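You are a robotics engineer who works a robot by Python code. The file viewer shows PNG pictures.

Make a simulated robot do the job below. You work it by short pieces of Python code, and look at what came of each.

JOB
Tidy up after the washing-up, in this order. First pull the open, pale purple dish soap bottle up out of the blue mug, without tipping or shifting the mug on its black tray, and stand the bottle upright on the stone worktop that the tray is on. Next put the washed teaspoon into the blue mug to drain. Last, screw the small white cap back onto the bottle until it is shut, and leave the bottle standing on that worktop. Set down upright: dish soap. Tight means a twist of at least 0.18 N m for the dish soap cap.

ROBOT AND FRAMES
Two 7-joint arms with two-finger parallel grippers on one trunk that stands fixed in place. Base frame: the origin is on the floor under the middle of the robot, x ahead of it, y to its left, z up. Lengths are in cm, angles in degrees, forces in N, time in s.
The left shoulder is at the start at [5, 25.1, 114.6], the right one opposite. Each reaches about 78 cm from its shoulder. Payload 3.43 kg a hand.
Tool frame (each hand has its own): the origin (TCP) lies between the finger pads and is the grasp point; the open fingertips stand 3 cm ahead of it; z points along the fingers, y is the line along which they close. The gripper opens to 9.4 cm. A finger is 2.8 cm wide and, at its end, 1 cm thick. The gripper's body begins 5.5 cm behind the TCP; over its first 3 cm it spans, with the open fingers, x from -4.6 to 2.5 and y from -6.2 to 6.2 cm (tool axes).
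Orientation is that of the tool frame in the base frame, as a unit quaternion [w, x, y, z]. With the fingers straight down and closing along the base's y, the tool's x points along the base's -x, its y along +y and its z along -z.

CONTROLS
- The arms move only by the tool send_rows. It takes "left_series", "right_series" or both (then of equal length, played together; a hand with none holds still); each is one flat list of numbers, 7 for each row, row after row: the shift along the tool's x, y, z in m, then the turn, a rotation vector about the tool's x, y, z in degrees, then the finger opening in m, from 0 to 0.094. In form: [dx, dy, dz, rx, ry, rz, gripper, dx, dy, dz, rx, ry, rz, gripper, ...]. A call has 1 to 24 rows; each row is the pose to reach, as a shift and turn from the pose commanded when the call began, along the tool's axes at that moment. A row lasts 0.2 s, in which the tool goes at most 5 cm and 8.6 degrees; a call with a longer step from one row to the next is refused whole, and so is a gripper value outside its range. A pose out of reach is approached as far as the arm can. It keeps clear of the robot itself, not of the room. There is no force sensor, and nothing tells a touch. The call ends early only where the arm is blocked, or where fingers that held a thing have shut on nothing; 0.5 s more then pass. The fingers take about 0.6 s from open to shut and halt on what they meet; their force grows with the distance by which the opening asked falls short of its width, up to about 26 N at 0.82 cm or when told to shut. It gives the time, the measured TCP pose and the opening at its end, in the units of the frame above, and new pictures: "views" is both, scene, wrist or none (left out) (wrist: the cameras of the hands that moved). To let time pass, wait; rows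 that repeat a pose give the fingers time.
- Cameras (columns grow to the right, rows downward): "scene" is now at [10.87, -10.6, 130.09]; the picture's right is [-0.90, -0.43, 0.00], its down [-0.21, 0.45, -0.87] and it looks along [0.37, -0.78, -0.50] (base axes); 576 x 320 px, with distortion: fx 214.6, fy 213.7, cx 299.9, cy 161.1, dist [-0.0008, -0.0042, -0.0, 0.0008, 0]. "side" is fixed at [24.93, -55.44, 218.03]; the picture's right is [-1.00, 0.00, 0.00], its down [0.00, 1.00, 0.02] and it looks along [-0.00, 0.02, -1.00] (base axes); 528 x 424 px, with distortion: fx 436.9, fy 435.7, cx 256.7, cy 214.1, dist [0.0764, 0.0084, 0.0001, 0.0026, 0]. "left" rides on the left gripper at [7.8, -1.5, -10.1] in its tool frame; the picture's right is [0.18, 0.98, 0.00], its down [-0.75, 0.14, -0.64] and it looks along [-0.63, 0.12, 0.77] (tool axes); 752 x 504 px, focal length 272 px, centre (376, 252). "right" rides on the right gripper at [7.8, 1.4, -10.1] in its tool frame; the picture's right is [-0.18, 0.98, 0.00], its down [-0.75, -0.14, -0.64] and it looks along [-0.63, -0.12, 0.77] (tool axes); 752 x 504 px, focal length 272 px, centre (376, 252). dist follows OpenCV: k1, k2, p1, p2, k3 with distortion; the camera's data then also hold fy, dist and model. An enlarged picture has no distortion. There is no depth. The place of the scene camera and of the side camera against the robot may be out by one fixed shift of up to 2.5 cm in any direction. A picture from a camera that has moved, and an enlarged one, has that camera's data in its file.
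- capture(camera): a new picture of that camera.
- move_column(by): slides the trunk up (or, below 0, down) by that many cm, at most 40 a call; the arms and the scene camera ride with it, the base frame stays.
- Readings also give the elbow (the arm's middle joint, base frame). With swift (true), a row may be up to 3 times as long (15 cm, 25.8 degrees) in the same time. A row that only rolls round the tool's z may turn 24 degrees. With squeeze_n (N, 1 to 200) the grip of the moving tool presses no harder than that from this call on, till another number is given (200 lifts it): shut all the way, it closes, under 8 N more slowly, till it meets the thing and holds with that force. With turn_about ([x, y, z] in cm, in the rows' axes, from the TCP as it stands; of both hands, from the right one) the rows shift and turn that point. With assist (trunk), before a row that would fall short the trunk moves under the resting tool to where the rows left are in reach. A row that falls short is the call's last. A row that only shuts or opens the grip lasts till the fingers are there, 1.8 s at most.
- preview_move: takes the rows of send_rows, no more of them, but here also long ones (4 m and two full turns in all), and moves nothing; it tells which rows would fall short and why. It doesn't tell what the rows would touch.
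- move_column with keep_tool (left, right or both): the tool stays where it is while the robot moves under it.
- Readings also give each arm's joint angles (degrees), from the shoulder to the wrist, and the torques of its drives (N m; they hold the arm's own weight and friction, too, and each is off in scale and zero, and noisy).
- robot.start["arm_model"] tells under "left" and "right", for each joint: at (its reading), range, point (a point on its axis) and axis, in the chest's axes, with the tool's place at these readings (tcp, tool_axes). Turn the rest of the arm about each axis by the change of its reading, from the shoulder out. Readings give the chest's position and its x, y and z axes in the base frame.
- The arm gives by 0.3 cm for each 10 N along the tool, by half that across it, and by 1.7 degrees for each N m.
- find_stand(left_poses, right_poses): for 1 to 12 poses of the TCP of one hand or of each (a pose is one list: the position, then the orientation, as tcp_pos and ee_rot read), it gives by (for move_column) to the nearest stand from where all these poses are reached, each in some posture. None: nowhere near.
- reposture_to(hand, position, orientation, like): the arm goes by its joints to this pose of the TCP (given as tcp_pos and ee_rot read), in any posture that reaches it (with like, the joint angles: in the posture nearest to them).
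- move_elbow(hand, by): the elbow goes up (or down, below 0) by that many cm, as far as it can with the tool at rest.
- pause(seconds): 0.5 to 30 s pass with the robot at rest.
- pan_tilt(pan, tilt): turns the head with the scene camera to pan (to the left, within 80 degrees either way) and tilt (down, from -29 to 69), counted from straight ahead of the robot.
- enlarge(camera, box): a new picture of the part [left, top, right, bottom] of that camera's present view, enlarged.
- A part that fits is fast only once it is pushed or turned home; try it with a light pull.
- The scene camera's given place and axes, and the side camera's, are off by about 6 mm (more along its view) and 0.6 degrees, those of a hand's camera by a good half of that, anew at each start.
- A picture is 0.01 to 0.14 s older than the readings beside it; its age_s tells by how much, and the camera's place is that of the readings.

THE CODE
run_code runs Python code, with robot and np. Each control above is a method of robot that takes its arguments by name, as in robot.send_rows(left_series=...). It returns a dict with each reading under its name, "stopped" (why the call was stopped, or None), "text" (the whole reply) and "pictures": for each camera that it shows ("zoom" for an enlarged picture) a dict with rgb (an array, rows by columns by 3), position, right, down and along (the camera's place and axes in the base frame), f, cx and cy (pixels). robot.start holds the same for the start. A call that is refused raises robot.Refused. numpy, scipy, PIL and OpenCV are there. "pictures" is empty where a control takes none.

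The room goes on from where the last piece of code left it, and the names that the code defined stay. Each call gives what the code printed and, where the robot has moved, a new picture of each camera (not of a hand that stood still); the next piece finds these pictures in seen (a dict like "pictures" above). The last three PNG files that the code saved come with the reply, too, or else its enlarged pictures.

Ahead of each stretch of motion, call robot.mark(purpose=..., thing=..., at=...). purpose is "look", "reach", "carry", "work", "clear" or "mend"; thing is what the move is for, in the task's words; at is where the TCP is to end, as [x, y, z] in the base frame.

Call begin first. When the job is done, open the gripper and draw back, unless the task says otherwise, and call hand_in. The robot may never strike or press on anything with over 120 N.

Request:
begin()

```text
The code runs in /workdir/runs/start0.
t: 0.0
left_tcp_pos: [27.4, -5.52, 125.63]
left_ee_rot: [0.0, 0.0, 1.0, -0.001]
left_opening: 9.4
left_joint angles: [128.9, -3.8, -71.7, 76.9, -53.2, 109.9, -86.0]
left_joint torques: [8.3, 3.59, 4.56, -3.72, 0.11, -0.01, -0.03]
left_elbow: [27.67, 21.52, 133.84]
right_tcp_pos: [29.72, -31.13, 132.53]
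right_ee_rot: [-0.001, 0.0, 1.0, 0.001]
right_opening: 9.37
right_joint angles: [-2.7, 139.1, 41.6, 88.2, -35.0, 114.9, -147.9]
right_joint torques: [3.38, 6.25, 3.21, -3.01, 0.0, 0.06, 0.04]
right_elbow: [7.55, -43.65, 137.96]
trunk travel left (down, up): [-36.2, 7.0]
chest position: [-0.01, -0.06, 114.61]
chest axes: [[1.0, 0.0, 0.0], [0.0, 1.0, 0.0], [0.0, 0.0, 1.0]]
head pan, tilt: [-64.6, 29.7]
at 0 s; pictures: scene, right, left, side
```

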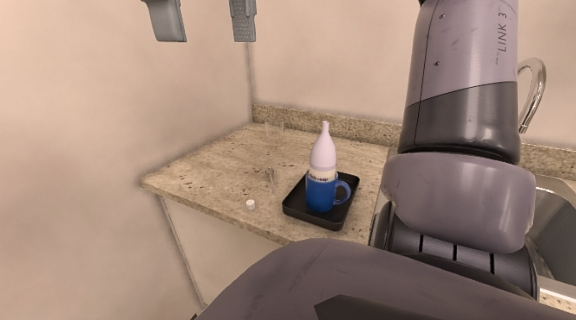

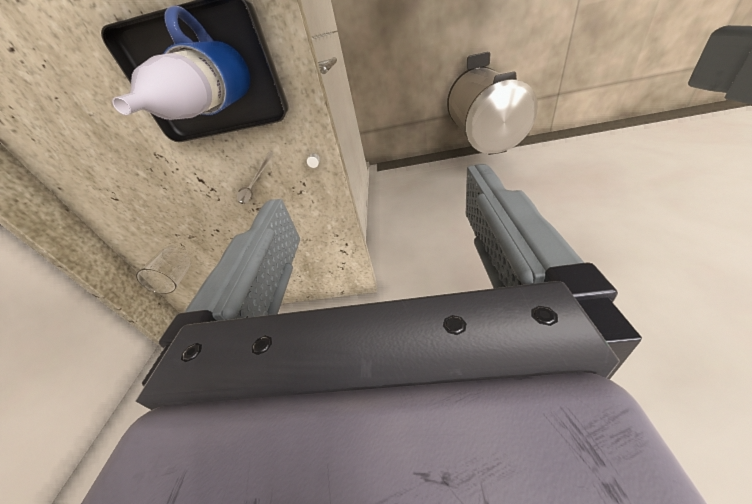

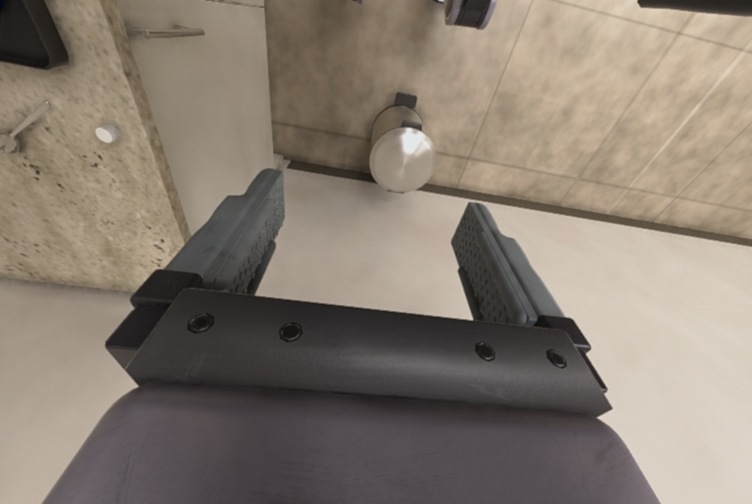

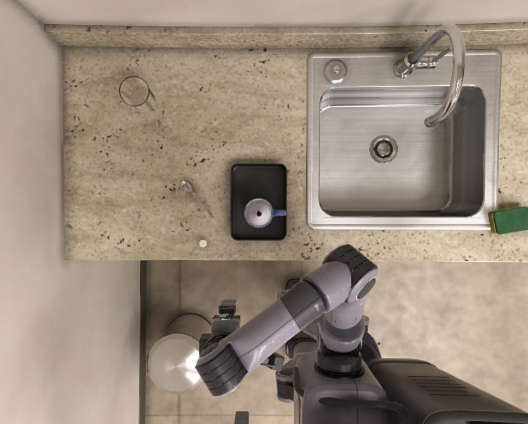

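```python
import json
print(robot.start.keys())
print(robot.start['arm_model'])
for k,p in robot.start['pictures'].items():
    print(k,{a:(b if a!='rgb' else b.shape) for a,b in p.items()})
z1=robot.enlarge(camera='scene',box=[230,105,370,245])
z2=robot.enlarge(camera='side',box=[165,150,305,270])
z3=robot.enlarge(camera='right',box=[90,0,340,220])
for z in (z1,z2,z3):
    print(z['text']); print({a:(b if a!='rgb' else b.shape) for a,b in z['pictures']['zoom'].items()})
```

```text
dict_keys(['stopped', 'text', 't', 'left_tcp_pos', 'left_ee_rot', 'left_opening', 'left_joint angles', 'left_joint torques', 'left_elbow', 'right_tcp_pos', 'right_ee_rot', 'right_opening', 'right_joint angles', 'right_joint torques', 'right_elbow', 'trunk travel left (down, up)', 'chest position', 'chest axes', 'head pan, tilt', 'pictures', 'arm_model'])
{'left': {'at': [128.86, -3.78, -71.68, 76.92, -53.2, 109.89, -86.01], 'range': [[-66.0, 170.0], [-23.0, 147.0], [-147.0, 147.0], [2.0, 144.0], [-164.0, 164.0], [-115.0, 115.0], [-172.0, 172.0]], 'point': [[5.0, 18.67, 0.0], [5.0, 25.11, 0.0], [11.94, 24.53, 5.59], [27.63, 21.26, 19.04], [28.67, 12.92, 23.32], [27.42, -5.44, 30.01], [27.42, -5.45, 24.51]], 'axis': [[0.0, -1.0, 0.0], [-0.6274, 0.0, 0.7787], [-0.777, 0.0659, -0.626], [0.5794, -0.3137, -0.7522], [0.0637, 0.9376, -0.3419], [0.9977, -0.0677, 0.0003], [-0.0002, 0.0018, 1.0]], 'slides': [False, False, False, False, False, False, False], 'tcp': [27.43, -5.48, 11.01], 'tool_axes': [[-1.0, -0.0018, -0.0002], [-0.0018, 1.0, -0.0018], [0.0002, -0.0018, -1.0]]}, 'right': {'at': [-2.73, 139.14, 41.62, 88.22, -34.99, 114.94, -147.91], 'range': [[-66.0, 170.0], [-23.0, 147.0], [-147.0, 147.0], [2.0, 144.0], [-164.0, 164.0], [-115.0, 115.0], [-172.0, 172.0]], 'point': [[5.0, -18.67, 0.0], [5.0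, -25.11, 0.0], [5.32, -30.95, 6.74], [7.61, -43.58, 23.28], [14.71, -40.48, 28.65], [29.75, -31.04, 36.91], [29.75, -31.04, 31.41]], 'axis': [[0.0, -1.0, 0.0], [-0.9989, 0.0, 0.0476], [0.036, -0.6542, 0.7555], [-0.6402, 0.5654, 0.5201], [0.7681, 0.4817, 0.4218], [-0.5314, 0.8471, 0.0003], [0.0, 0.0003, -1.0]], 'slides': [False, False, False, False, False, False, False], 'tcp': [29.75, -31.04, 17.91], 'tool_axes': [[-1.0, -0.0001, 0.0], [-0.0001, 1.0, 0.0003], [0.0, 0.0003, -1.0]]}}
scene {'position': array([ 10.87, -10.6 , 130.09]), 'right': array([-0.9035, -0.4286,  0.    ]), 'down': array([-0.2124,  0.4479, -0.8685]), 'along': array([ 0.3722, -0.7847, -0.4957]), 'f': 214.6, 'cx': 299.9, 'cy': 161.1, 'fy': 213.7, 'dist': array([-0.0008, -0.0042, -0.    ,  0.0008,  0.    ]), 'model': 'radial', 'age_s': 0.04, 'rgb': (320, 576, 3)}
right {'position': array([ 22.  , -29.55, 142.64]), 'right': array([ 1.834e-01,  9.830e-01, -4.000e-04]), 'down': array([ 0.7541, -0.1404,  0.6415]), 'along': array([ 0.6306, -0.1179, -0.7672]), 'f': 271.8, 'cx': 376.0, 'cy': 252.0, 'age_s': 0.033, 'rgb': (504, 752, 3)}
left {'position': array([ 19.61,  -6.89, 135.8 ]), 'right': array([-0.1851,  0.9827, -0.0012]), 'down': array([0.7532, 0.1427, 0.6422]), 'along': array([ 0.6313,  0.1179, -0.7666]), 'f': 271.8, 'cx': 376.0, 'cy': 252.0, 'age_s': 0.031, 'rgb': (504, 752, 3)}
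side {'position': array([ 24.93, -55.44, 218.03]), 'right': array([-1.    ,  0.    ,  0.0026]), 'down': array([0.    , 0.9998, 0.0181]), 'along': array([-0.0026,  0.0181, -0.9998]), 'f': 436.9, 'cx': 256.7, 'cy': 214.1, 'fy': 435.7, 'dist': array([0.0764, 0.0084, 0.0001, 0.0026, 0.    ]), 'model': 'radial', 'age_s': 0.02, 'rgb': (424, 528, 3)}
2.27 times; it has an f, cx and cy of its own
{'position': array([ 10.87, -10.6 , 130.09]), 'right': array([-0.9035, -0.4286,  0.    ]), 'down': array([-0.2124,  0.4479, -0.8685]), 'along': array([ 0.3722, -0.7847, -0.4957]), 'f': 488.0, 'cx': 287.9, 'cy': 128.1, 'age_s': 0.04, 'rgb': (320, 576, 3)}
3.54 times; it has an f, cx and cy of its own
{'position': array([ 24.93, -55.44, 218.03]), 'right': array([-1.    ,  0.    ,  0.0026]), 'down': array([0.    , 0.9998, 0.0181]), 'along': array([-0.0026,  0.0181, -0.9998]), 'f': 1544.8, 'cx': 340.6, 'cy': 226.8, 'age_s': 0.02, 'rgb': (425, 528, 3)}
2.29 times; it has an f, cx and cy of its own
{'position': array([ 22.  , -29.55, 142.64]), 'right': array([ 1.834e-01,  9.830e-01, -4.000e-04]), 'down': array([ 0.7541, -0.1404,  0.6415]), 'along': array([ 0.6306, -0.1179, -0.7672]), 'f': 622.7, 'cx': 744.8, 'cy': 577.3, 'age_s': 0.033, 'rgb': (504, 752, 3)}
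at 0 s; pictures: 002_zoom.png, 003_zoom.png, 004_zoom.png
```

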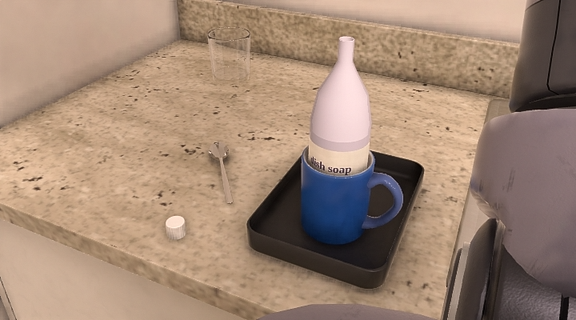

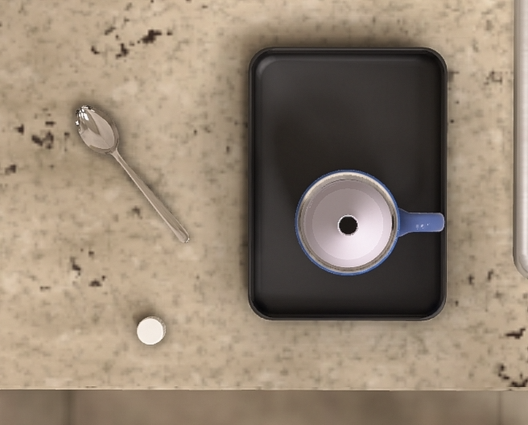

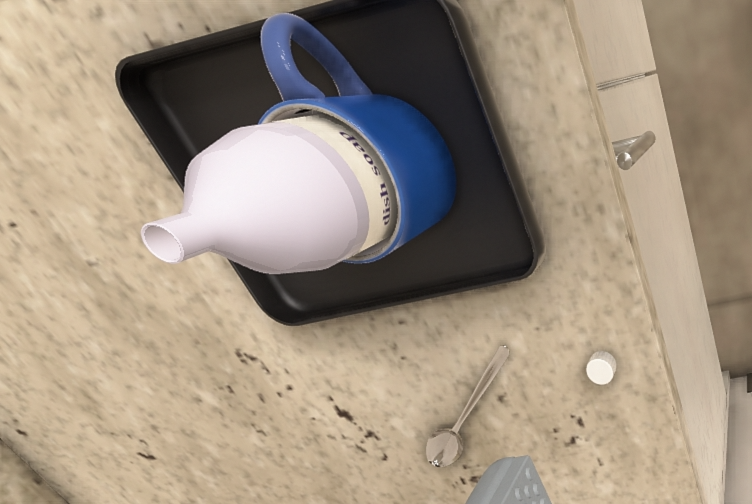

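```python
from PIL import Image, ImageDraw
import cv2
from scipy.spatial.transform import Rotation as R
def ray(p,u,v):
    x=(u-p['cx'])/p['f']; y=(v-p['cy'])/p.get('fy',p['f'])
    if 'dist' in p:
        K=np.array([[p['f'],0,p['cx']],[0,p['fy'],p['cy']],[0,0,1]])
        x,y=cv2.undistortPoints(np.array([[[u,v]]],float),K,np.array(p['dist'],float))[0,0]
    d=np.array(p['along'])+x*np.array(p['right'])+y*np.array(p['down'])
    return np.array(p['position'],float),d/np.linalg.norm(d)
def onz(p,u,v,z):
    o,d=ray(p,u,v); return o+d*(z-o[2])/d[2]
def tri(*obs):
    A=np.zeros((3,3));b=np.zeros(3);rs=[]
    for p,u,v in obs:
        o,d=ray(p,u,v); M=np.eye(3)-np.outer(d,d); A+=M;b+=M@o; rs.append((o,M))
    X=np.linalg.solve(A,b)
    return X,[round(float(np.linalg.norm(M@(X-o))),2) for o,M in rs]
def proj(p,X):
    X=np.atleast_2d(np.array(X,float))-np.array(p['position'])
    z=X@np.array(p['along']); x=X@np.array(p['right'])/z; y=X@np.array(p['down'])/z
    if 'dist' in p:
        k1,k2,p1,p2,k3=p['dist']; r2=x*x+y*y; f=1+k1*r2+k2*r2**2+k3*r2**3
        x,y=x*f+2*p1*x*y+p2*(r2+2*x*x), y*f+p1*(r2+2*y*y)+2*p2*x*y
    return np.stack([p['cx']+p['f']*x,p['cy']+p.get('fy',p['f'])*y],1)
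def zoom(cam,box,name=None):
    z=robot.enlarge(camera=cam,box=box)['pictures']['zoom']
    if name: Image.fromarray(z['rgb']).save(name)
    return z
np.set_printoptions(precision=2,suppress=True)
S0=robot.start['pictures']
zr1=zoom('right',[100,0,280,135],'a.png')
zr2=zoom('right',[225,130,345,210],'b.png')
zl1=zoom('left',[0,80,135,170],'c.png')
```

```text
at 0 s; pictures: a.png, b.png, c.png
```

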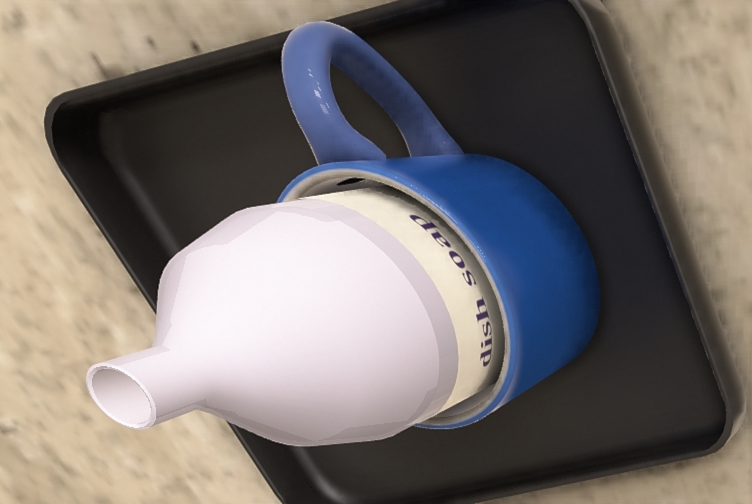

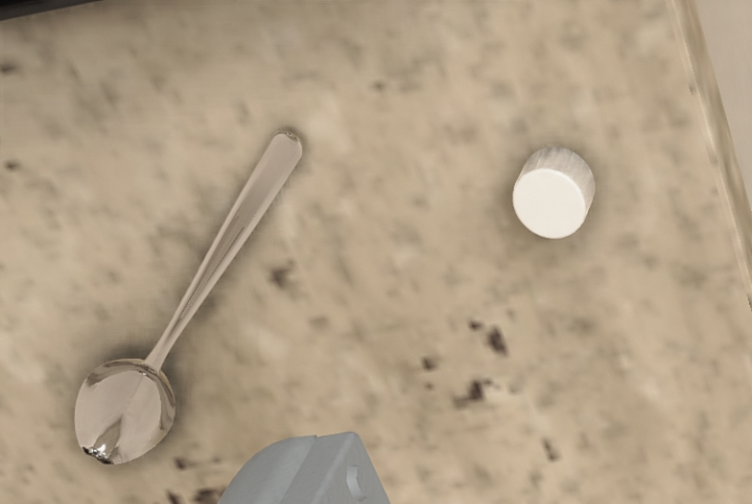

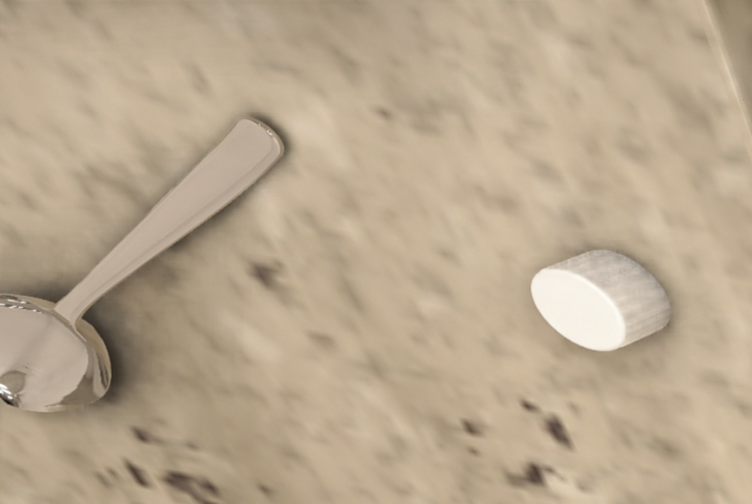

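```python
zs1=zoom('scene',[270,115,370,220],'d.png')
zt1=zoom('side',[220,175,300,245],'e.png')
zt2=zoom('side',[160,170,250,255],'f.png')
```

```text
at 0 s; pictures: d.png, e.png, f.png
```

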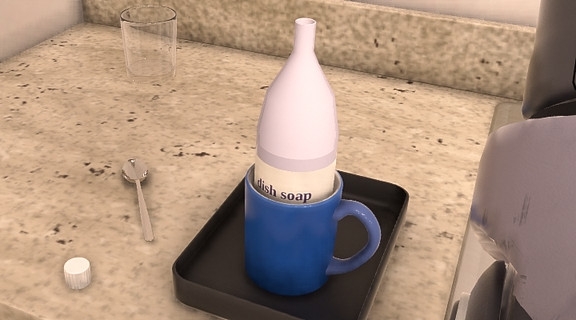

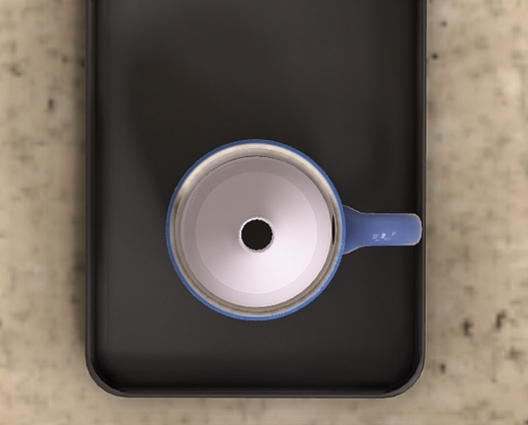

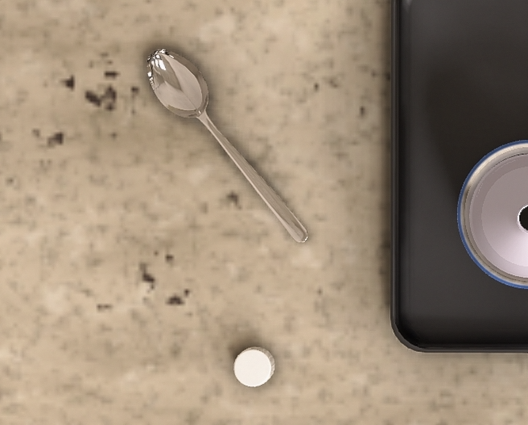

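```python
F={'cap':[(zr2,549,203),(zl1,578,309),(zt2,253,368),(zs1,77,266)],
'hend':[(zr2,289,133),(zl1,266,130),(zt2,304,240),(zs1,150,240)],
'neck':[(zr2,153,365),(zl1,66,312),(zt2,201,115),(zs1,138,183)],
's1':[(zr2,281,276),(zl1,264,272),(zt2,233,199)],
's2':[(zr2,497,340),(zl1,557,430),(zt2,175,300)],
's3':[(zr2,476,390),(zl1,532,473),(zt2,147,277)],
's4':[(zr2,428,363),(zl1,470,427),(zt2,169,258)],
's5':[(zr2,379,87),(zl1,384,113),(zt2,319,291)]}
for k,o in F.items():
    X,e=tri(*o[:2]); print(k,'hands',X,e,'side on z',onz(*o[2],X[2]), 'all',tri(*o), 'fixed', tri(*o[2:]) if len(o)>3 else '')
print('bottle',tri((zr1,121,396),(zt1,256.5,234)),tri((zs1,305,21),(zt1,256.5,234)),tri((zs1,305,21),(zr1,121,396)))
```

```text
cap hands [ 39.34 -44.63  93.43] [0.31, 0.31] side on z [ 39.96 -44.74  93.43] all (array([ 39.91, -44.52,  93.23]), [0.83, 0.3, 0.22, 1.11]) fixed (array([ 40.49, -44.37,  93.02]), [0.58, 0.58])
hend hands [ 36.54 -51.95  91.92] [0.43, 0.43] side on z [ 37.18 -52.02  91.92] all (array([ 37.12, -51.83,  91.76]), [0.99, 0.23, 0.21, 1.18]) fixed (array([ 37.75, -51.71,  91.48]), [0.6, 0.6])
neck hands [ 42.33 -59.03  92.74] [0.33, 0.33] side on z [ 43.   -59.22  92.74] all (array([ 43.01, -59.09,  92.3 ]), [0.85, 0.38, 0.16, 1.16]) fixed (array([ 43.62, -58.95,  91.93]), [0.58, 0.58])
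s1 hands [ 40.66 -54.22  91.72] [0.34, 0.34] side on z [ 41.3  -54.39  91.72] all (array([ 41.  , -54.47,  91.35]), [0.52, 0.19, 0.36]) fixed 
s2 hands [ 44.   -48.31  91.68] [0.35, 0.35] side on z [ 44.68 -48.54  91.68] all (array([ 44.42, -48.59,  91.19]), [0.53, 0.23, 0.34]) fixed 
s3 hands [ 45.55 -49.6   91.71] [0.35, 0.35] side on z [ 46.29 -49.88  91.71] all (array([ 46.03, -49.93,  91.16]), [0.54, 0.23, 0.36]) fixed 
s4 hands [ 44.39 -50.82  91.64] [0.36, 0.36] side on z [ 45.03 -50.97  91.64] all (array([ 44.76, -51.05,  91.25]), [0.54, 0.23, 0.34]) fixed 
s5 hands [ 35.7  -48.88  91.77] [0.32, 0.32] side on z [ 36.33 -49.07  91.77] all (array([ 36. , -49.1,  91.4]), [0.51, 0.17, 0.36]) fixed 
bottle (array([ 23.77, -53.72, 114.69]), [0.41, 0.41]) (array([ 24.59, -53.56, 114.41]), [0.44, 0.44]) (array([ 24.05, -53.01, 114.93]), [0.82, 0.82])
at 0 s; pictures: none, as the robot has not moved
```

```python
zf1=zoom('scene',[140,0,270,72],'a.png')
zf2=zoom('right',[160,185,340,345],'b.png')
zf3=zoom('right',[430,150,610,310],'c.png')
for i in range(6):
    r=robot.capture(camera='side'); print({k:v for k,v in r.items() if k not in('pictures','text')})
```

```text
{'stopped': None, 'taken': ''}
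{'stopped': None, 'taken': ''}
{'stopped': None, 'taken': ''}
{'stopped': None, 'taken': ''}
{'stopped': None, 'taken': ''}
{'stopped': None, 'taken': ''}
at 0 s; pictures: a.png, b.png, c.png
```

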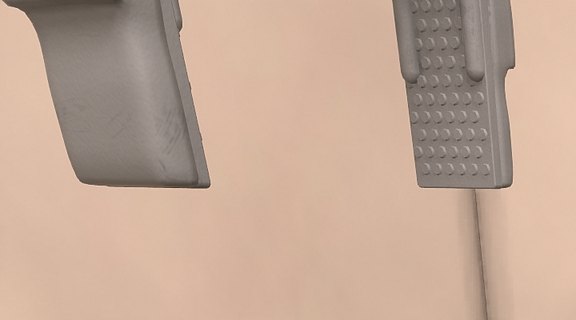

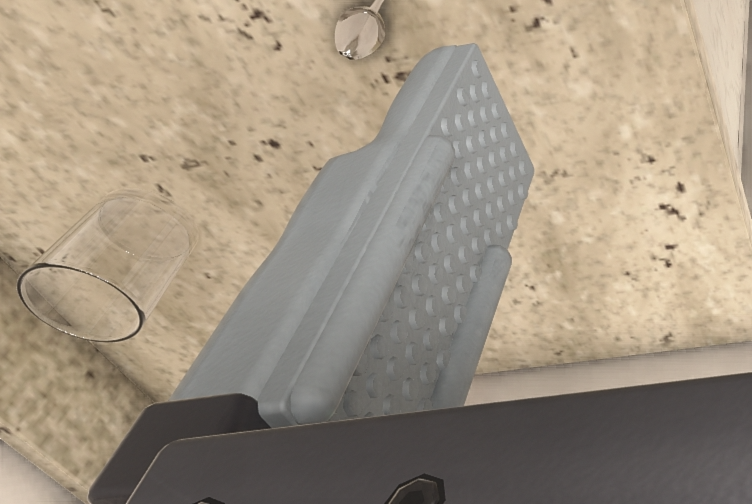

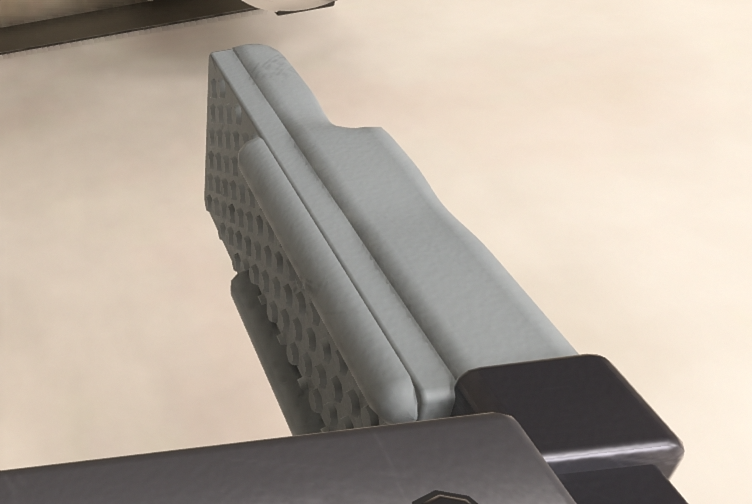

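```python
def Rq(q): return R.from_quat([q[1],q[2],q[3],q[0]])
def qR(r): q=r.as_quat(); return [q[3],q[0],q[1],q[2]]
st=robot.start
P0=np.array(st['right_tcp_pos']);R0=Rq(st['right_ee_rot'])
print(P0,st['right_ee_rot'])
def totool(p,P,Rr):
    q=dict(p); M=Rr.as_matrix().T
    q['position']=M@(np.array(p['position'])-P)
    for k in('right','down','along'): q[k]=M@np.array(p[k])
    return q
c=totool(zf2,P0,R0); print({k:np.round(c[k],4).tolist() for k in('position','right','down','along')})
for z,uv in((zf2,(476,43)),(zf2,(534,170)),(zf3,(210,53)),(zf3,(205,207))):
    print(onz(totool(z,P0,R0),*uv,3.0))
for X,uv in(((-1.4,-4.7,3),(419,187)),((1.4,-4.7,3),(497,188)),((1.4,4.7,3),(210,187))):
    W=P0+R0.apply(X); o,d=ray(zf1,*uv); t=(W-o)@d; print(proj(zf1,W),uv,o+t*d-W)
```

```text
[ 29.72 -31.13 132.53] [-0.001, 0.0, 1.0, 0.001]
{'position': [7.7402, 1.6002, -10.0914], 'right': [-0.1834, 0.983, 0.002], 'down': [-0.7528, -0.1391, -0.6433], 'along': [-0.6321, -0.1194, 0.7657]}
[ 1.56 -4.76  3.  ]
[-1.22 -4.76  3.  ]
[1.55 5.04 3.  ]
[-1.36  5.03  3.  ]
[[451.06 198.73]] (419, 187) [0.66 0.56 0.3 ]
[[530.09 199.37]] (497, 188) [0.72 0.53 0.28]
[[266.77 207.17]] (210, 187) [0.62 0.74 0.36]
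at 0 s; pictures: none, as the robot has not moved
```

```python
from scipy.optimize import least_squares
# wide views for plane matches
wr=zoom('right',[0,0,390,310]); wl=zoom('left',[0,20,200,290]); ws=zoom('scene',[135,100,390,245]); wt=zoom('side',[55,45,320,265])
def rect(p,z,x0=15,x1=80,y0=-95,y1=-38,s=10):
    xs=np.arange(x0,x1,1/s);ys=np.arange(y0,y1,1/s)
    X,Y=np.meshgrid(xs,ys); uv=proj(p,np.stack([X.ravel(),Y.ravel(),np.full(X.size,z)],1)).astype(np.float32)
    return cv2.remap(p['rgb'],uv[:,0].reshape(X.shape)-.5,uv[:,1].reshape(X.shape)-.5,cv2.INTER_LINEAR)
ims=[rect(p,91.6) for p in (wr,wl,ws,wt)]
Image.fromarray(np.vstack([np.hstack(ims[:2]),np.hstack(ims[2:])])).save('a.png')
zs2=zoom('scene',[290,115,360,170],'b.png')
zs3=zoom('scene',[290,163,360,218],'c.png')
```

```text
at 0 s; pictures: a.png, b.png, c.png
```

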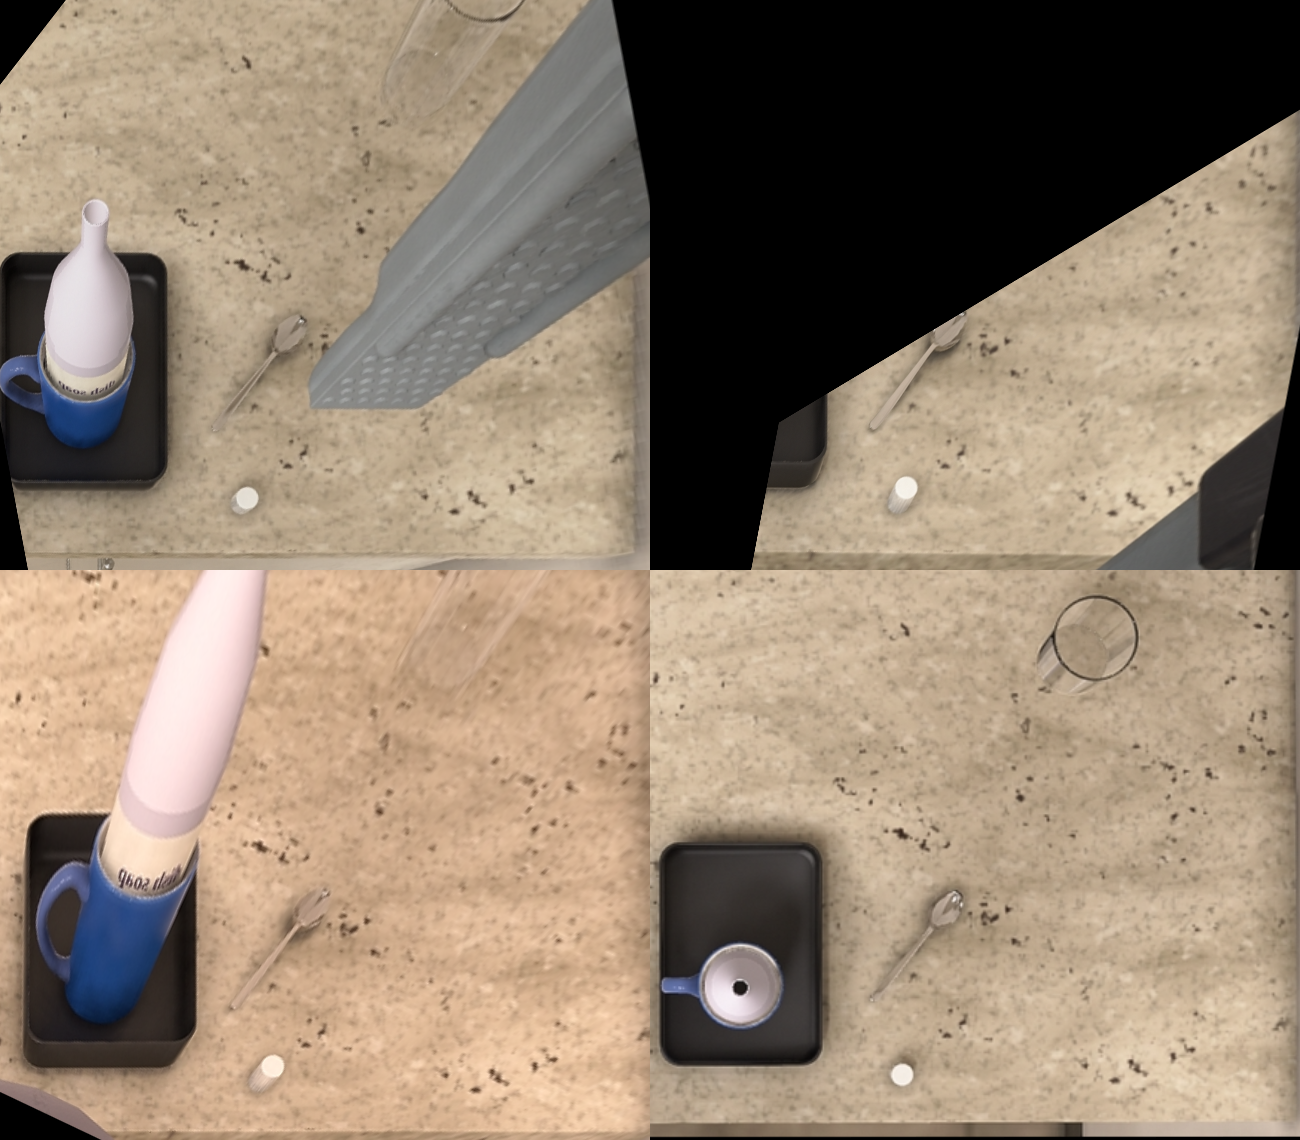

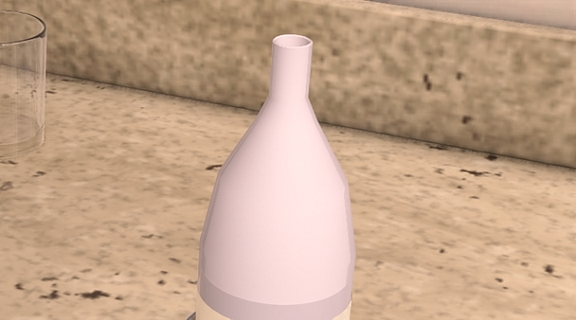

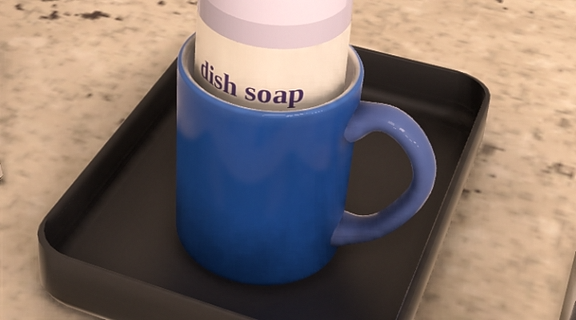

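```python
def hp(im):
    g=cv2.cvtColor(im,cv2.COLOR_RGB2GRAY).astype(np.float32)
    return cv2.GaussianBlur(g,(0,0),1.5)-cv2.GaussianBlur(g,(0,0),8)
X0,Y0=15,-95
REF=hp(rect(wt,91.6))
GRID=[(i,j) for i in range(200,620,35) for j in range(40,530,35)]
def okpt(i,j):
    x,y=X0+i/10,Y0+j/10
    if np.hypot(x-40,y+45)<4.5 or np.hypot(x-58,y+88)<7: return False
    a=np.array([37,-52]);b=np.array([45.5,-63]);t=np.clip((np.array([x,y])-a)@(b-a)/((b-a)@(b-a)),0,1)
    return np.linalg.norm(np.array([x,y])-a-t*(b-a))>4
GRID=[g for g in GRID if okpt(*g)]
def match(p,z=91.6,thr=0.8,h=22,s=20):
    rim=rect(p,z); I=hp(rim); valid=(rim.sum(2)>0); out={}
    for (i,j) in GRID:
        if j-h-s<0 or j+h+s>=I.shape[0] or i+h+s>=I.shape[1]: continue
        if not valid[j-h-10:j+h+10,i-h-10:i+h+10].all(): continue
        m=cv2.matchTemplate(I[j-h-s:j+h+s+1,i-h-s:i+h+s+1],REF[j-h:j+h+1,i-h:i+h+1],cv2.TM_CCOEFF_NORMED)
        b,a=np.unravel_index(m.argmax(),m.shape)
        if m[b,a]<thr or min(a,b)==0 or max(a,b)==2*s: continue
        da=.5*(m[b,a-1]-m[b,a+1])/(m[b,a-1]-2*m[b,a]+m[b,a+1]); db=.5*(m[b-1,a]-m[b+1,a])/(m[b-1,a]-2*m[b,a]+m[b+1,a])
        out[(i,j)]=proj(p,[X0+(i+a+da-s)/10,Y0+(j+b+db-s)/10,z])[0]
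    return out
def slim(p): return {k:v for k,v in p.items() if k!='rgb'}
RL0=Rq(st['left_ee_rot'])
VIEWS=[dict(cam='right',R=R0,p=slim(wr),m=match(wr)),dict(cam='left',R=RL0,p=slim(wl),m=match(wl)),dict(cam='scene',R=None,p=slim(ws),m=match(ws)),
       dict(cam='side',R=None,p=slim(wt),m={g:proj(wt,[X0+g[0]/10,Y0+g[1]/10,91.6])[0] for g in GRID})]
print([len(v['m']) for v in VIEWS])
IDX={'right':0,'left':6,'scene':12,'side':18}
CAL=np.zeros(28);CAL[27]=91.6
def cor(p,cam,Rt=None,x=None,extra=None):
    x=CAL if x is None else x
    k=IDX[cam]; t=x[k:k+3].copy(); w=np.radians(x[k+3:k+6])
    if Rt is not None: t=Rt.apply(t); w=Rt.apply(w)
    else: t=t+x[24:27]
    if extra is not None: t=t+extra[:3]; w=w+np.radians(extra[3:])
    q=dict(p); q['position']=np.array(p['position'])+t; M=R.from_rotvec(w).as_matrix()
    for a in('right','down','along'): q[a]=M@np.array(p[a])
    return q
def onzv(p,uv,z):
    uv=np.array(uv); d=p['along'][None]+((uv[:,0]-p['cx'])/p['f'])[:,None]*p['right'][None]+((uv[:,1]-p['cy'])/p['f'])[:,None]*p['down'][None]
    return p['position'][None]+d*((z-p['position'][2])/d[:,2])[:,None]
PTS={'mouth':[(0,zr1,121,396),(2,zs2,292.5,41),(3,zt1,256.5,234)],'cap':[(0,zr2,549,203),(1,zl1,578,309),(3,zt2,253,368),(2,zs1,77,266)]}
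def resid(x):
    r=[]; ex=x[28:].reshape(-1,6)
    r+=list(x[0:3]/.25)+list(x[3:6]/.25)+list(x[6:9]/.25)+list(x[9:12]/.25)+list(x[12:15]/.6)+list(x[15:18]/.45)+list(x[18:21]/np.array([.5,.5,1]))+list(x[21:24]/.45)+list(x[24:27]/1.2)
    r+=list((ex/np.array([.04,.04,.04,.08,.08,.08])).ravel())
    C=lambda i,p: cor(p,VIEWS[i]['cam'],VIEWS[i]['R'],x,ex[i])
    acc={}
    for i,v in enumerate(VIEWS):
        if not v['m']: continue
        W=onzv(C(i,v['p']),list(v['m'].values()),x[27])
        for g,w in zip(v['m'],W): acc.setdefault(g,[]).append(w[:2])
    for g,l in acc.items():
        if len(l)>1: l=np.array(l); r+=list(((l-l.mean(0))/.04).ravel())
    for k,o in PTS.items():
        ob=[(C(i,p),u,v) for i,p,u,v in o]; X,_=tri(*ob)
        for p,u,v in ob:
            oo,d=ray(p,u,v); r+=list(np.cross(d,X-oo)/.05)
    f=np.array([onz(cor(totool(z,P0,R0),'right',R.identity(),x),*uv,3.0) for z,uv in((zf2,(476,43)),(zf2,(534,170)),(zf3,(210,53)),(zf3,(205,207)))])
    r+=list(f.mean(0)[:2]/.06)
    for X,uv in(((-1.4,-4.85,3),(419,187)),((1.4,-4.85,3),(497,188)),((1.4,4.85,3),(210,187))):
        W=P0+R0.apply(X); o,d=ray(C(2,zf1),*uv); r+=list(np.cross(d,W-o)/.1)
    return np.array(r)
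def solve():
    global CAL,EX
    s=least_squares(resid,np.r_[CAL,np.zeros(6*len(VIEWS))],loss='soft_l1',f_scale=2,diff_step=None)
    CAL=s.x[:28];EX=s.x[28:].reshape(-1,6); cov=np.linalg.inv(s.jac.T@s.jac)
    print('rms',np.sqrt(np.mean(s.fun**2)),'table',CAL[27],'+-',np.sqrt(cov[27,27])); print(CAL[:24].reshape(4,6),CAL[24:27]); print(EX)
    for k,o in PTS.items(): print(k,tri(*[(CV(i,p),u,v) for i,p,u,v in o]))
def CV(i,p): return cor(p,VIEWS[i]['cam'],VIEWS[i]['R'],CAL,EX[i])
solve()
```

```text
[74, 54, 117, 139]
rms 0.21825517452176854 table 90.99024645508102 +- 0.28257666888595506
[[-0.17 -0.15  0.26  0.11 -0.38 -0.21]
 [-0.01  0.09  0.36  0.03 -0.12  0.24]
 [-0.08  0.02 -0.16 -0.58  0.46 -0.22]
 [-0.07 -0.08  0.32 -0.   -0.28  0.32]] [-0.74 -0.36 -0.19]
[[ 0.01  0.   -0.01 -0.   -0.03  0.02]
 [ 0.    0.   -0.01 -0.   -0.01 -0.02]
 [-0.    0.   -0.   -0.02  0.01 -0.01]
 [-0.   -0.    0.   -0.   -0.01  0.01]]
mouth (array([ 23.87, -54.12, 114.29]), [0.03, 0.02, 0.02])
cap (array([ 39.82, -45.02,  92.72]), [0.0, 0.02, 0.02, 0.01])
at 0 s; pictures: none, as the robot has not moved
```

```python
def prof(p,u,v,c):
    o,d=ray(p,u,v); h=d[:2]/np.linalg.norm(d[:2]); t=(np.array(c)-o[:2])@h/np.linalg.norm(d[:2]); X=o+t*d
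    return round(float(np.linalg.norm(X[:2]-c)),2),round(float(X[2]),2)
B0=np.array([23.87,-54.12])
s2=CV(2,zs2);s3=CV(2,zs3)
for uv in((273,42),(312,42),(271,92),(309,95),(219,170),(346,180),(200,245),(355,255),(197,310),(352,310)): print(uv,prof(s2,*uv,B0))
for uv in((177,65),(365,75),(177,220),(337,245)): print('mug',uv,prof(s3,*uv,B0))
t1=CV(3,zt1);t2=CV(3,zt2)
for uv in((165.5,229),(346,229),(256,139),(256,320),(421,229)): print('rim',onz(t1,*uv,100.5))
for uv in((85,229),(428,300),(256,398)): print('tray',onz(t1,*uv,93.5))
for uv in((306,241),(201,115),(154,49)): print('spoon',onz(t2,*uv,91.6))
for k in('hend','neck'):
    print(k,tri(*[(CV(i,p),u,v) for i,(p,u,v) in zip((0,1,3,2),F[k])]))
r2=CV(0,zr2)
print('cap',[onz(r2,*uv,92.72) for uv in((513,200),(586,206),(547,168),(552,239))])
print('edge',onz(CV(3,S0['side']),200,260.5,91))
AM=st['arm_model']['right']
AX=np.array(AM['axis']);AX/=np.linalg.norm(AX,axis=1)[:,None];PT=np.array(AM['point']);Q0=np.array(AM['at']);RG=np.array(AM['range'])
def fk(q,cz=114.61):
    M=np.eye(3);t=np.zeros(3);pts=[];axs=[]
    for i in range(7):
        pts.append(M@PT[i]+t);axs.append(M@AX[i])
        Ri=cv2.Rodrigues(AX[i]*np.radians(q[i]-Q0[i]))[0]; t=t+M@(PT[i]-Ri@PT[i]); M=M@Ri
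    c=np.array([0,-.05,cz])
    return M@np.array(AM['tcp'])+t+c,R.from_matrix(M@np.array(AM['tool_axes']).T),np.array(pts)+c,np.array(axs)
DOWN=R.from_matrix(np.diag([-1.,1,-1]))
def dn(yaw): return R.from_euler('z',yaw,degrees=True)*DOWN
def ik(P,Rt,q0,cz=114.61,w=0.003):
    def f(q):
        p,r,_,_=fk(q,cz); return np.r_[p-P,np.degrees((r*Rt.inv()).as_rotvec())*.3,w*(q-q0)]
    s=least_squares(f,np.clip(q0,RG[:,0]+.01,RG[:,1]-.01),bounds=(RG[:,0],RG[:,1])); return s.x,np.linalg.norm(s.fun[:6])
for cz in(114.61,121.5):
  q=Q0
  for P in([23.9,-54.1,124],[23.9,-54.1,115],[23.9,-54.1,127],[38,-52,127],[50,-49,120],[50,-49,114.6],[39.8,-45,105],[39.8,-45,94.5]):
    q,e=ik(np.array(P),dn(0),q,cz); print(cz,P,q.round(0),round(e,2),fk(q,cz)[2][3])
```

```text
(273, 42) (0.74, 114.23)
(312, 42) (0.71, 114.31)
(271, 92) (0.69, 112.23)
(309, 95) (0.76, 112.19)
(219, 170) (2.55, 108.85)
(346, 180) (2.49, 108.77)
(200, 245) (3.19, 105.44)
(355, 255) (3.15, 105.49)
(197, 310) (3.21, 102.31)
(352, 310) (3.28, 102.89)
mug (177, 65) (4.02, 100.58)
mug (365, 75) (4.02, 100.84)
mug (177, 220) (3.8, 92.0)
mug (337, 245) (3.67, 91.39)
rim [ 27.9 -54.1 100.5]
rim [ 19.87 -54.14 100.5 ]
rim [ 23.9  -58.12 100.5 ]
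rim [ 23.85 -50.07 100.5 ]
rim [ 16.54 -54.16 100.5 ]
tray [ 31.91 -53.97  93.5 ]
tray [ 15.74 -50.72  93.5 ]
tray [ 23.81 -46.05  93.5 ]
spoon [ 36.93 -52.32  91.6 ]
spoon [ 43.05 -59.59  91.6 ]
spoon [ 45.79 -63.4   91.6 ]
hend (array([ 37.02, -52.39,  91.25]), [0.13, 0.04, 0.06, 0.04])
neck (array([ 42.91, -59.64,  91.89]), [0.05, 0.12, 0.11, 0.12])
cap [array([ 39.54, -46.04,  92.72]), array([ 40.11, -43.96,  92.72]), array([ 38.8 , -44.73,  92.72]), array([ 40.91, -45.3 ,  92.72])]
edge [ 40.87 -39.93  91.  ]
114.61 [23.9, -54.1, 124] [  35.  120.   -5.   95.  -62.  115. -172.] 2.95 [ -1.73 -51.08 127.75]
114.61 [23.9, -54.1, 115] [  58.  110.  -30.  105.  -72.  115. -172.] 1.29 [ -1.89 -53.5  120.87]
114.61 [23.9, -54.1, 127] [  31.  123.   -1.   91.  -59.  115. -172.] 3.73 [ -1.67 -50.07 129.61]
114.61 [38, -52, 127] [ -17.  122.   43.   69.  -67.  115. -172.] 2.73 [ 11.47 -49.63 130.4 ]
114.61 [50, -49, 120] [ -60.  129.   88.   54.  -89.  115. -172.] 2.44 [ 22.63 -46.99 124.73]
114.61 [50, -49, 114.6] [ -66.  125.   88.   59.  -89.  111. -172.] 1.52 [ 22.26 -48.27 122.23]
114.61 [39.8, -45, 105] [ -66.  103.   80.   99.  -83.  102. -158.] 0.0 [ 13.   -53.72 117.77]
114.61 [39.8, -45, 94.5] [ -66.  102.   60.  102.  -87.   83. -158.] 0.0 [ 12.56 -53.93 116.89]
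121.5 [23.9, -54.1, 124] [  51.  112.  -22.  103.  -69.  115. -172.] 1.57 [ -1.85 -53.06 129.54]
121.5 [23.9, -54.1, 115] [  95.  107.  -68.  111.  -82.  115. -172.] 0.87 [ -2.01 -54.15 121.66]
121.5 [23.9, -54.1, 127] [  42.  115.  -13.   99.  -65.  115. -172.] 2.09 [ -1.81 -52.29 131.88]
121.5 [38, -52, 127] [ -26.  113.   51.   77.  -74.  115. -172.] 1.02 [ 11.81 -51.99 132.61]
121.5 [50, -49, 120] [ -66.  124.   85.   61.  -87.  108. -172.] 1.33 [ 21.96 -48.57 128.87]
121.5 [50, -49, 114.6] [ -66.  122.   75.   65.  -82.   99. -172.] 0.86 [ 21.1  -49.39 128.1 ]
121.5 [39.8, -45, 105] [ -66.  101.   67.  102.  -85.   90. -158.] 0.0 [ 12.37 -53.97 123.93]
121.5 [39.8, -45, 94.5] [ -66.  106.   46.  100.  -87.   68. -158.] 0.0 [ 14.3  -53.38 124.11]
at 0 s; pictures: none, as the robot has not moved
```

```python
for cz in(114.61,121.0):
 for yaw in(-60,):
  q=Q0
  for P in([23.9,-54.1,122],[23.9,-54.1,115.5],[23.9,-54.1,127],[33,-52,127],[42,-50,122],[50,-49,118],[50,-49,114.6],[52,-48,118],[39.8,-45,105],[39.8,-45,94.5]):
    q,e=ik(np.array(P),dn(yaw),q,cz); print(cz,yaw,P,q.round(0),round(e,2),fk(q,cz)[2][3])
def rows_for(poses,Pc,Rc):
    out=[]
    for P,Rt,g in poses:
        out+=list(Rc.inv().apply(np.array(P,float)-Pc)/100)+list(np.degrees((Rc.inv()*Rt).as_rotvec()))+[g/100]
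    return [float(x) for x in out]
r=robot.preview_move(right_series=rows_for([(P,dn(-60),5) for P in([23.9,-54.1,122],[23.9,-54.1,115.5],[23.9,-54.1,127],[33,-52,127],[50,-49,118],[50,-49,114.6])],P0,R0))
print(r['text'])
```

```text
114.61 -60 [23.9, -54.1, 122] [  30.  132.  -17.   92.  -52.  105. -130.] 0.0 [ -2.9  -47.79 132.36]
114.61 -60 [23.9, -54.1, 115.5] [  36.  129.  -28.  102.  -56.   96. -127.] 0.0 [ -4.16 -48.75 130.41]
114.61 -60 [23.9, -54.1, 127] [  23.  137.  -13.   82.  -47.  109. -135.] 0.0 [ -1.53 -45.68 135.25]
114.61 -60 [33, -52, 127] [   1.  140.   -2.   71.  -41.  104. -134.] 0.0 [  6.54 -44.16 137.56]
114.61 -60 [42, -50, 122] [ -18.  143.    5.   64.  -37.   95. -132.] 0.0 [ 14.36 -42.91 136.69]
114.61 -60 [50, -49, 118] [ -40.  147.   14.   45.  -34.   95. -134.] 0.0 [ 22.59 -40.97 132.78]
114.61 -60 [50, -49, 114.6] [ -39.  145.   13.   52.  -35.   89. -132.] 0.0 [ 22.05 -41.91 132.47]
114.61 -60 [52, -48, 118] [ -47.  147.   27.   37.  -42.  100. -132.] 0.01 [ 24.81 -40.62 130.68]
114.61 -60 [39.8, -45, 105] [ -17.  127.    7.   99.  -56.   73. -109.] 0.01 [ 12.13 -48.94 131.16]
114.61 -60 [39.8, -45, 94.5] [ -31.  124.    6.  102.  -64.   58. -105.] 0.0 [ 15.27 -49.79 127.94]
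121.0 -60 [23.9, -54.1, 122] [  30.  137.  -31.  102.  -50.   89. -133.] 0.0 [ -3.86 -46.25 140.14]
121.0 -60 [23.9, -54.1, 115.5] [  31.  134.  -39.  109.  -55.   79. -130.] 0.0 [ -3.85 -47.43 138.77]
121.0 -60 [23.9, -54.1, 127] [  26.  140.  -25.   95.  -45.   96. -136.] 0.0 [ -3.14 -44.91 141.82]
121.0 -60 [33, -52, 127] [   4.  141.  -12.   84.  -39.   91. -133.] 0.0 [  5.24 -44.39 143.8 ]
121.0 -60 [42, -50, 122] [ -17.  142.   -2.   75.  -35.   83. -131.] 0.0 [ 13.95 -43.43 142.82]
121.0 -60 [50, -49, 118] [ -39.  147.    6.   57.  -29.   82. -133.] 0.0 [ 22.25 -41.36 139.16]
121.0 -60 [50, -49, 114.6] [ -40.  145.    5.   61.  -30.   77. -132.] 0.0 [ 22.45 -41.92 138.46]
121.0 -60 [52, -48, 118] [ -44.  147.   12.   51.  -32.   85. -132.] 0.0 [ 24.   -41.01 137.66]
121.0 -60 [39.8, -45, 105] [ -25.  140.   -8.  101.  -42.   52. -118.] 0.0 [ 16.25 -44.55 140.68]
121.0 -60 [39.8, -45, 94.5] [ -43.  138.   -5.  100.  -46.   36. -115.] 0.0 [ 21.51 -45.1  135.83]
every row is in reach
at 0 s; pictures: scene, side
```

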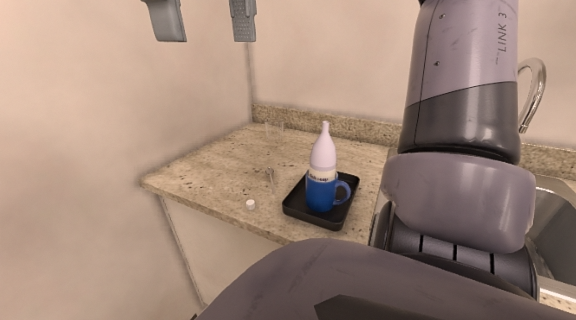

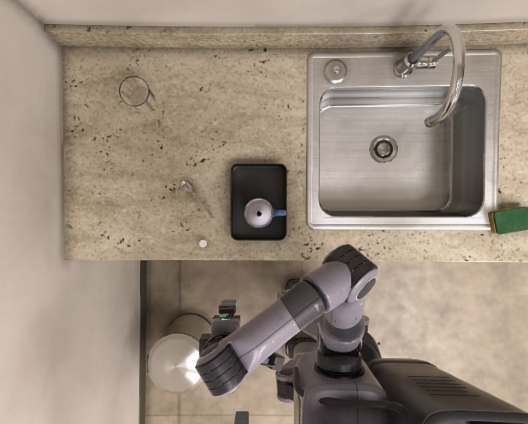

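```python
from scipy.spatial.transform import Slerp
Pc=P0.copy();Rc=DOWN;Gc=9.4;LOG=[]
def path(way,v=14.,w=32.,blend=4.,nmin=2,start=None):
    P,Rr,G=start if start else (Pc,Rc,Gc)
    W=[(np.array(P,float),Rr,G)]+[(np.array(p,float),r,g) for p,r,g in way]
    T=np.r_[0,np.cumsum([max(np.linalg.norm(b[0]-a[0])/v,np.degrees((a[1].inv()*b[1]).magnitude())/w,1e-3) for a,b in zip(W,W[1:])])]
    PP=np.array([x[0] for x in W]); sl=Slerp(T,R.concatenate([x[1] for x in W]))
    lin=lambda t: np.array([np.interp(t,T,PP[:,k]) for k in range(3)])
    def pos(t):
        for i in range(1,len(W)-1):
            h=min(blend/v,(T[i]-T[i-1])/2,(T[i+1]-T[i])/2)
            if abs(t-T[i])<h:
                s=(t-T[i]+h)/(2*h); return (1-s)**2*lin(T[i]-h)+2*s*(1-s)*PP[i]+s*s*lin(T[i]+h)
        return lin(t)
    n=max(nmin,int(np.ceil(T[-1]/.2))+2)
    sp=np.array([min(1,(i+1)/3,(n-i)/3) for i in range(n)]); ts=np.minimum(np.cumsum(sp)/sp.sum()*T[-1],T[-1])
    return [(pos(t),sl(t),float(np.interp(t,T,[x[2] for x in W]))) for t in ts]
def send(poses,quiet=False,**kw):
    global Pc,Rc,Gc,last
    for i in range(0,len(poses),24):
        ch=poses[i:i+24]
        last=robot.send_rows(right_series=rows_for(ch,Pc,Rc),**kw); LOG.append({k:v for k,v in last.items() if k!='pictures'})
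        Pc,Rc,Gc=np.array(ch[-1][0],float),ch[-1][1],ch[-1][2]
        if last['stopped']: print('STOPPED',last['text']); break
    if not quiet: show()
    return last
def show():
    r=last; print('t',r['t'],'pos',r['right_tcp_pos'],'dpos',np.array(r['right_tcp_pos'])-Pc,'drot',np.degrees((Rq(r['right_ee_rot'])*Rc.inv()).as_rotvec()),'open',r['right_opening'],'\n q',r['right_joint angles'],'tau',r['right_joint torques'],'chest',r['chest position'])
tgt=[23.87,-54.12,120.5]
ps=path([([23.87,-54.12,124],dn(-58),4.8),(tgt,dn(-60),4.5)],v=16,w=38)
print(len(ps),robot.preview_move(right_series=rows_for(ps,Pc,Rc))['text'])
robot.mark(purpose='reach',thing='dish soap bottle',at=[23.87,-54.12,115.5])
send(ps);print(last['text'])
```

```text
11 every row is in reach
t 2.7 pos [23.9, -54.0, 120.49] dpos [ 0.03  0.12 -0.01] drot [ 0.1  -0.06  0.1 ] open 4.49 
 q [31.7, 130.4, -19.2, 94.6, -53.7, 103.6, -129.0] tau [1.22, 10.03, 5.04, -2.28, 0.01, 0.0, 0.03] chest [0.05, 0.0, 114.54]
t: 2.7
left_tcp_pos: [27.4, -5.51, 125.65]
left_ee_rot: [0.0, 0.0, 1.0, -0.001]
left_opening: 9.4
left_joint angles: [129.0, -3.8, -71.6, 76.7, -53.1, 110.0, -86.1]
left_joint torques: [8.38, 3.25, 4.55, -3.45, 0.1, -0.04, -0.02]
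left_elbow: [27.39, 21.25, 133.68]
right_tcp_pos: [23.9, -54.0, 120.49]
right_ee_rot: [0.0, 0.499, 0.866, 0.001]
right_opening: 4.49
right_joint angles: [31.7, 130.4, -19.2, 94.6, -53.7, 103.6, -129.0]
right_joint torques: [1.22, 10.03, 5.04, -2.28, 0.01, 0.0, 0.03]
right_elbow: [-3.52, -48.37, 131.77]
right joints allow a turn about the tool's z of: [310.0, -50.0]
trunk travel left (down, up): [-36.2, 7.0]
chest position: [0.05, 0.0, 114.54]
chest axes: [[1.0, 0.0, 0.0], [0.0, 1.0, 0.0], [0.0, 0.0, 1.0]]
head pan, tilt: [-64.6, 29.7]
at 3 s; pictures: scene, right, side
```

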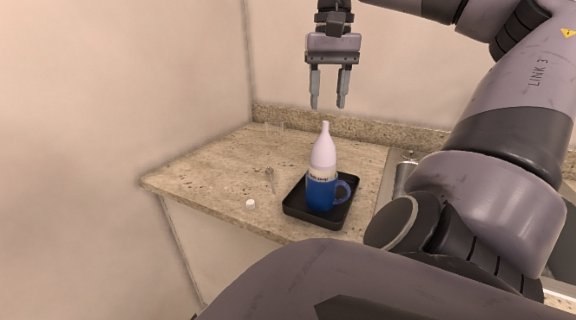

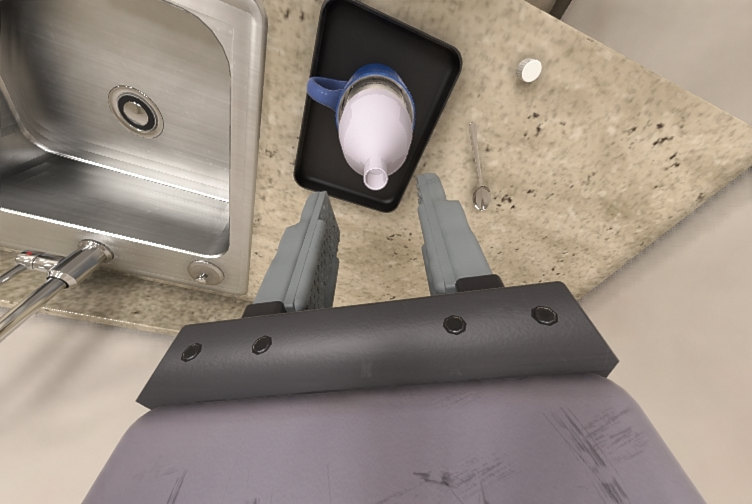

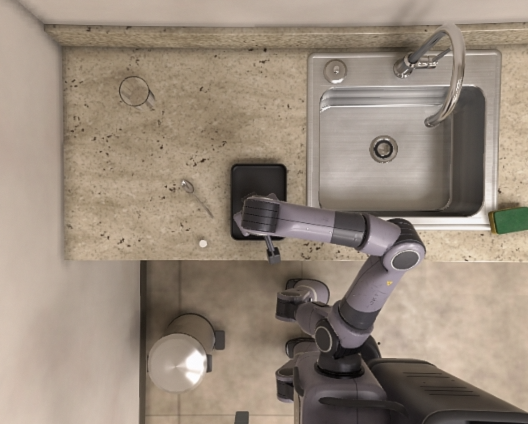

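```python
def addview(box):
    w=zoom('right',box); VIEWS.append(dict(cam='right',R=Rq(last['right_ee_rot']),p=slim(w),m=match(w,91.2))); print('view',len(VIEWS)-1,len(VIEWS[-1]['m'])); return w
w4=addview([400,0,752,300])
zr4=zoom('right',[305,130,445,225],'a.png')
zr4b=zoom('right',[470,35,590,115],'b.png')
zs4=zoom('scene',[295,85,365,140],'c.png')
```

```text
view 4 75
at 3 s; pictures: a.png, b.png, c.png
```

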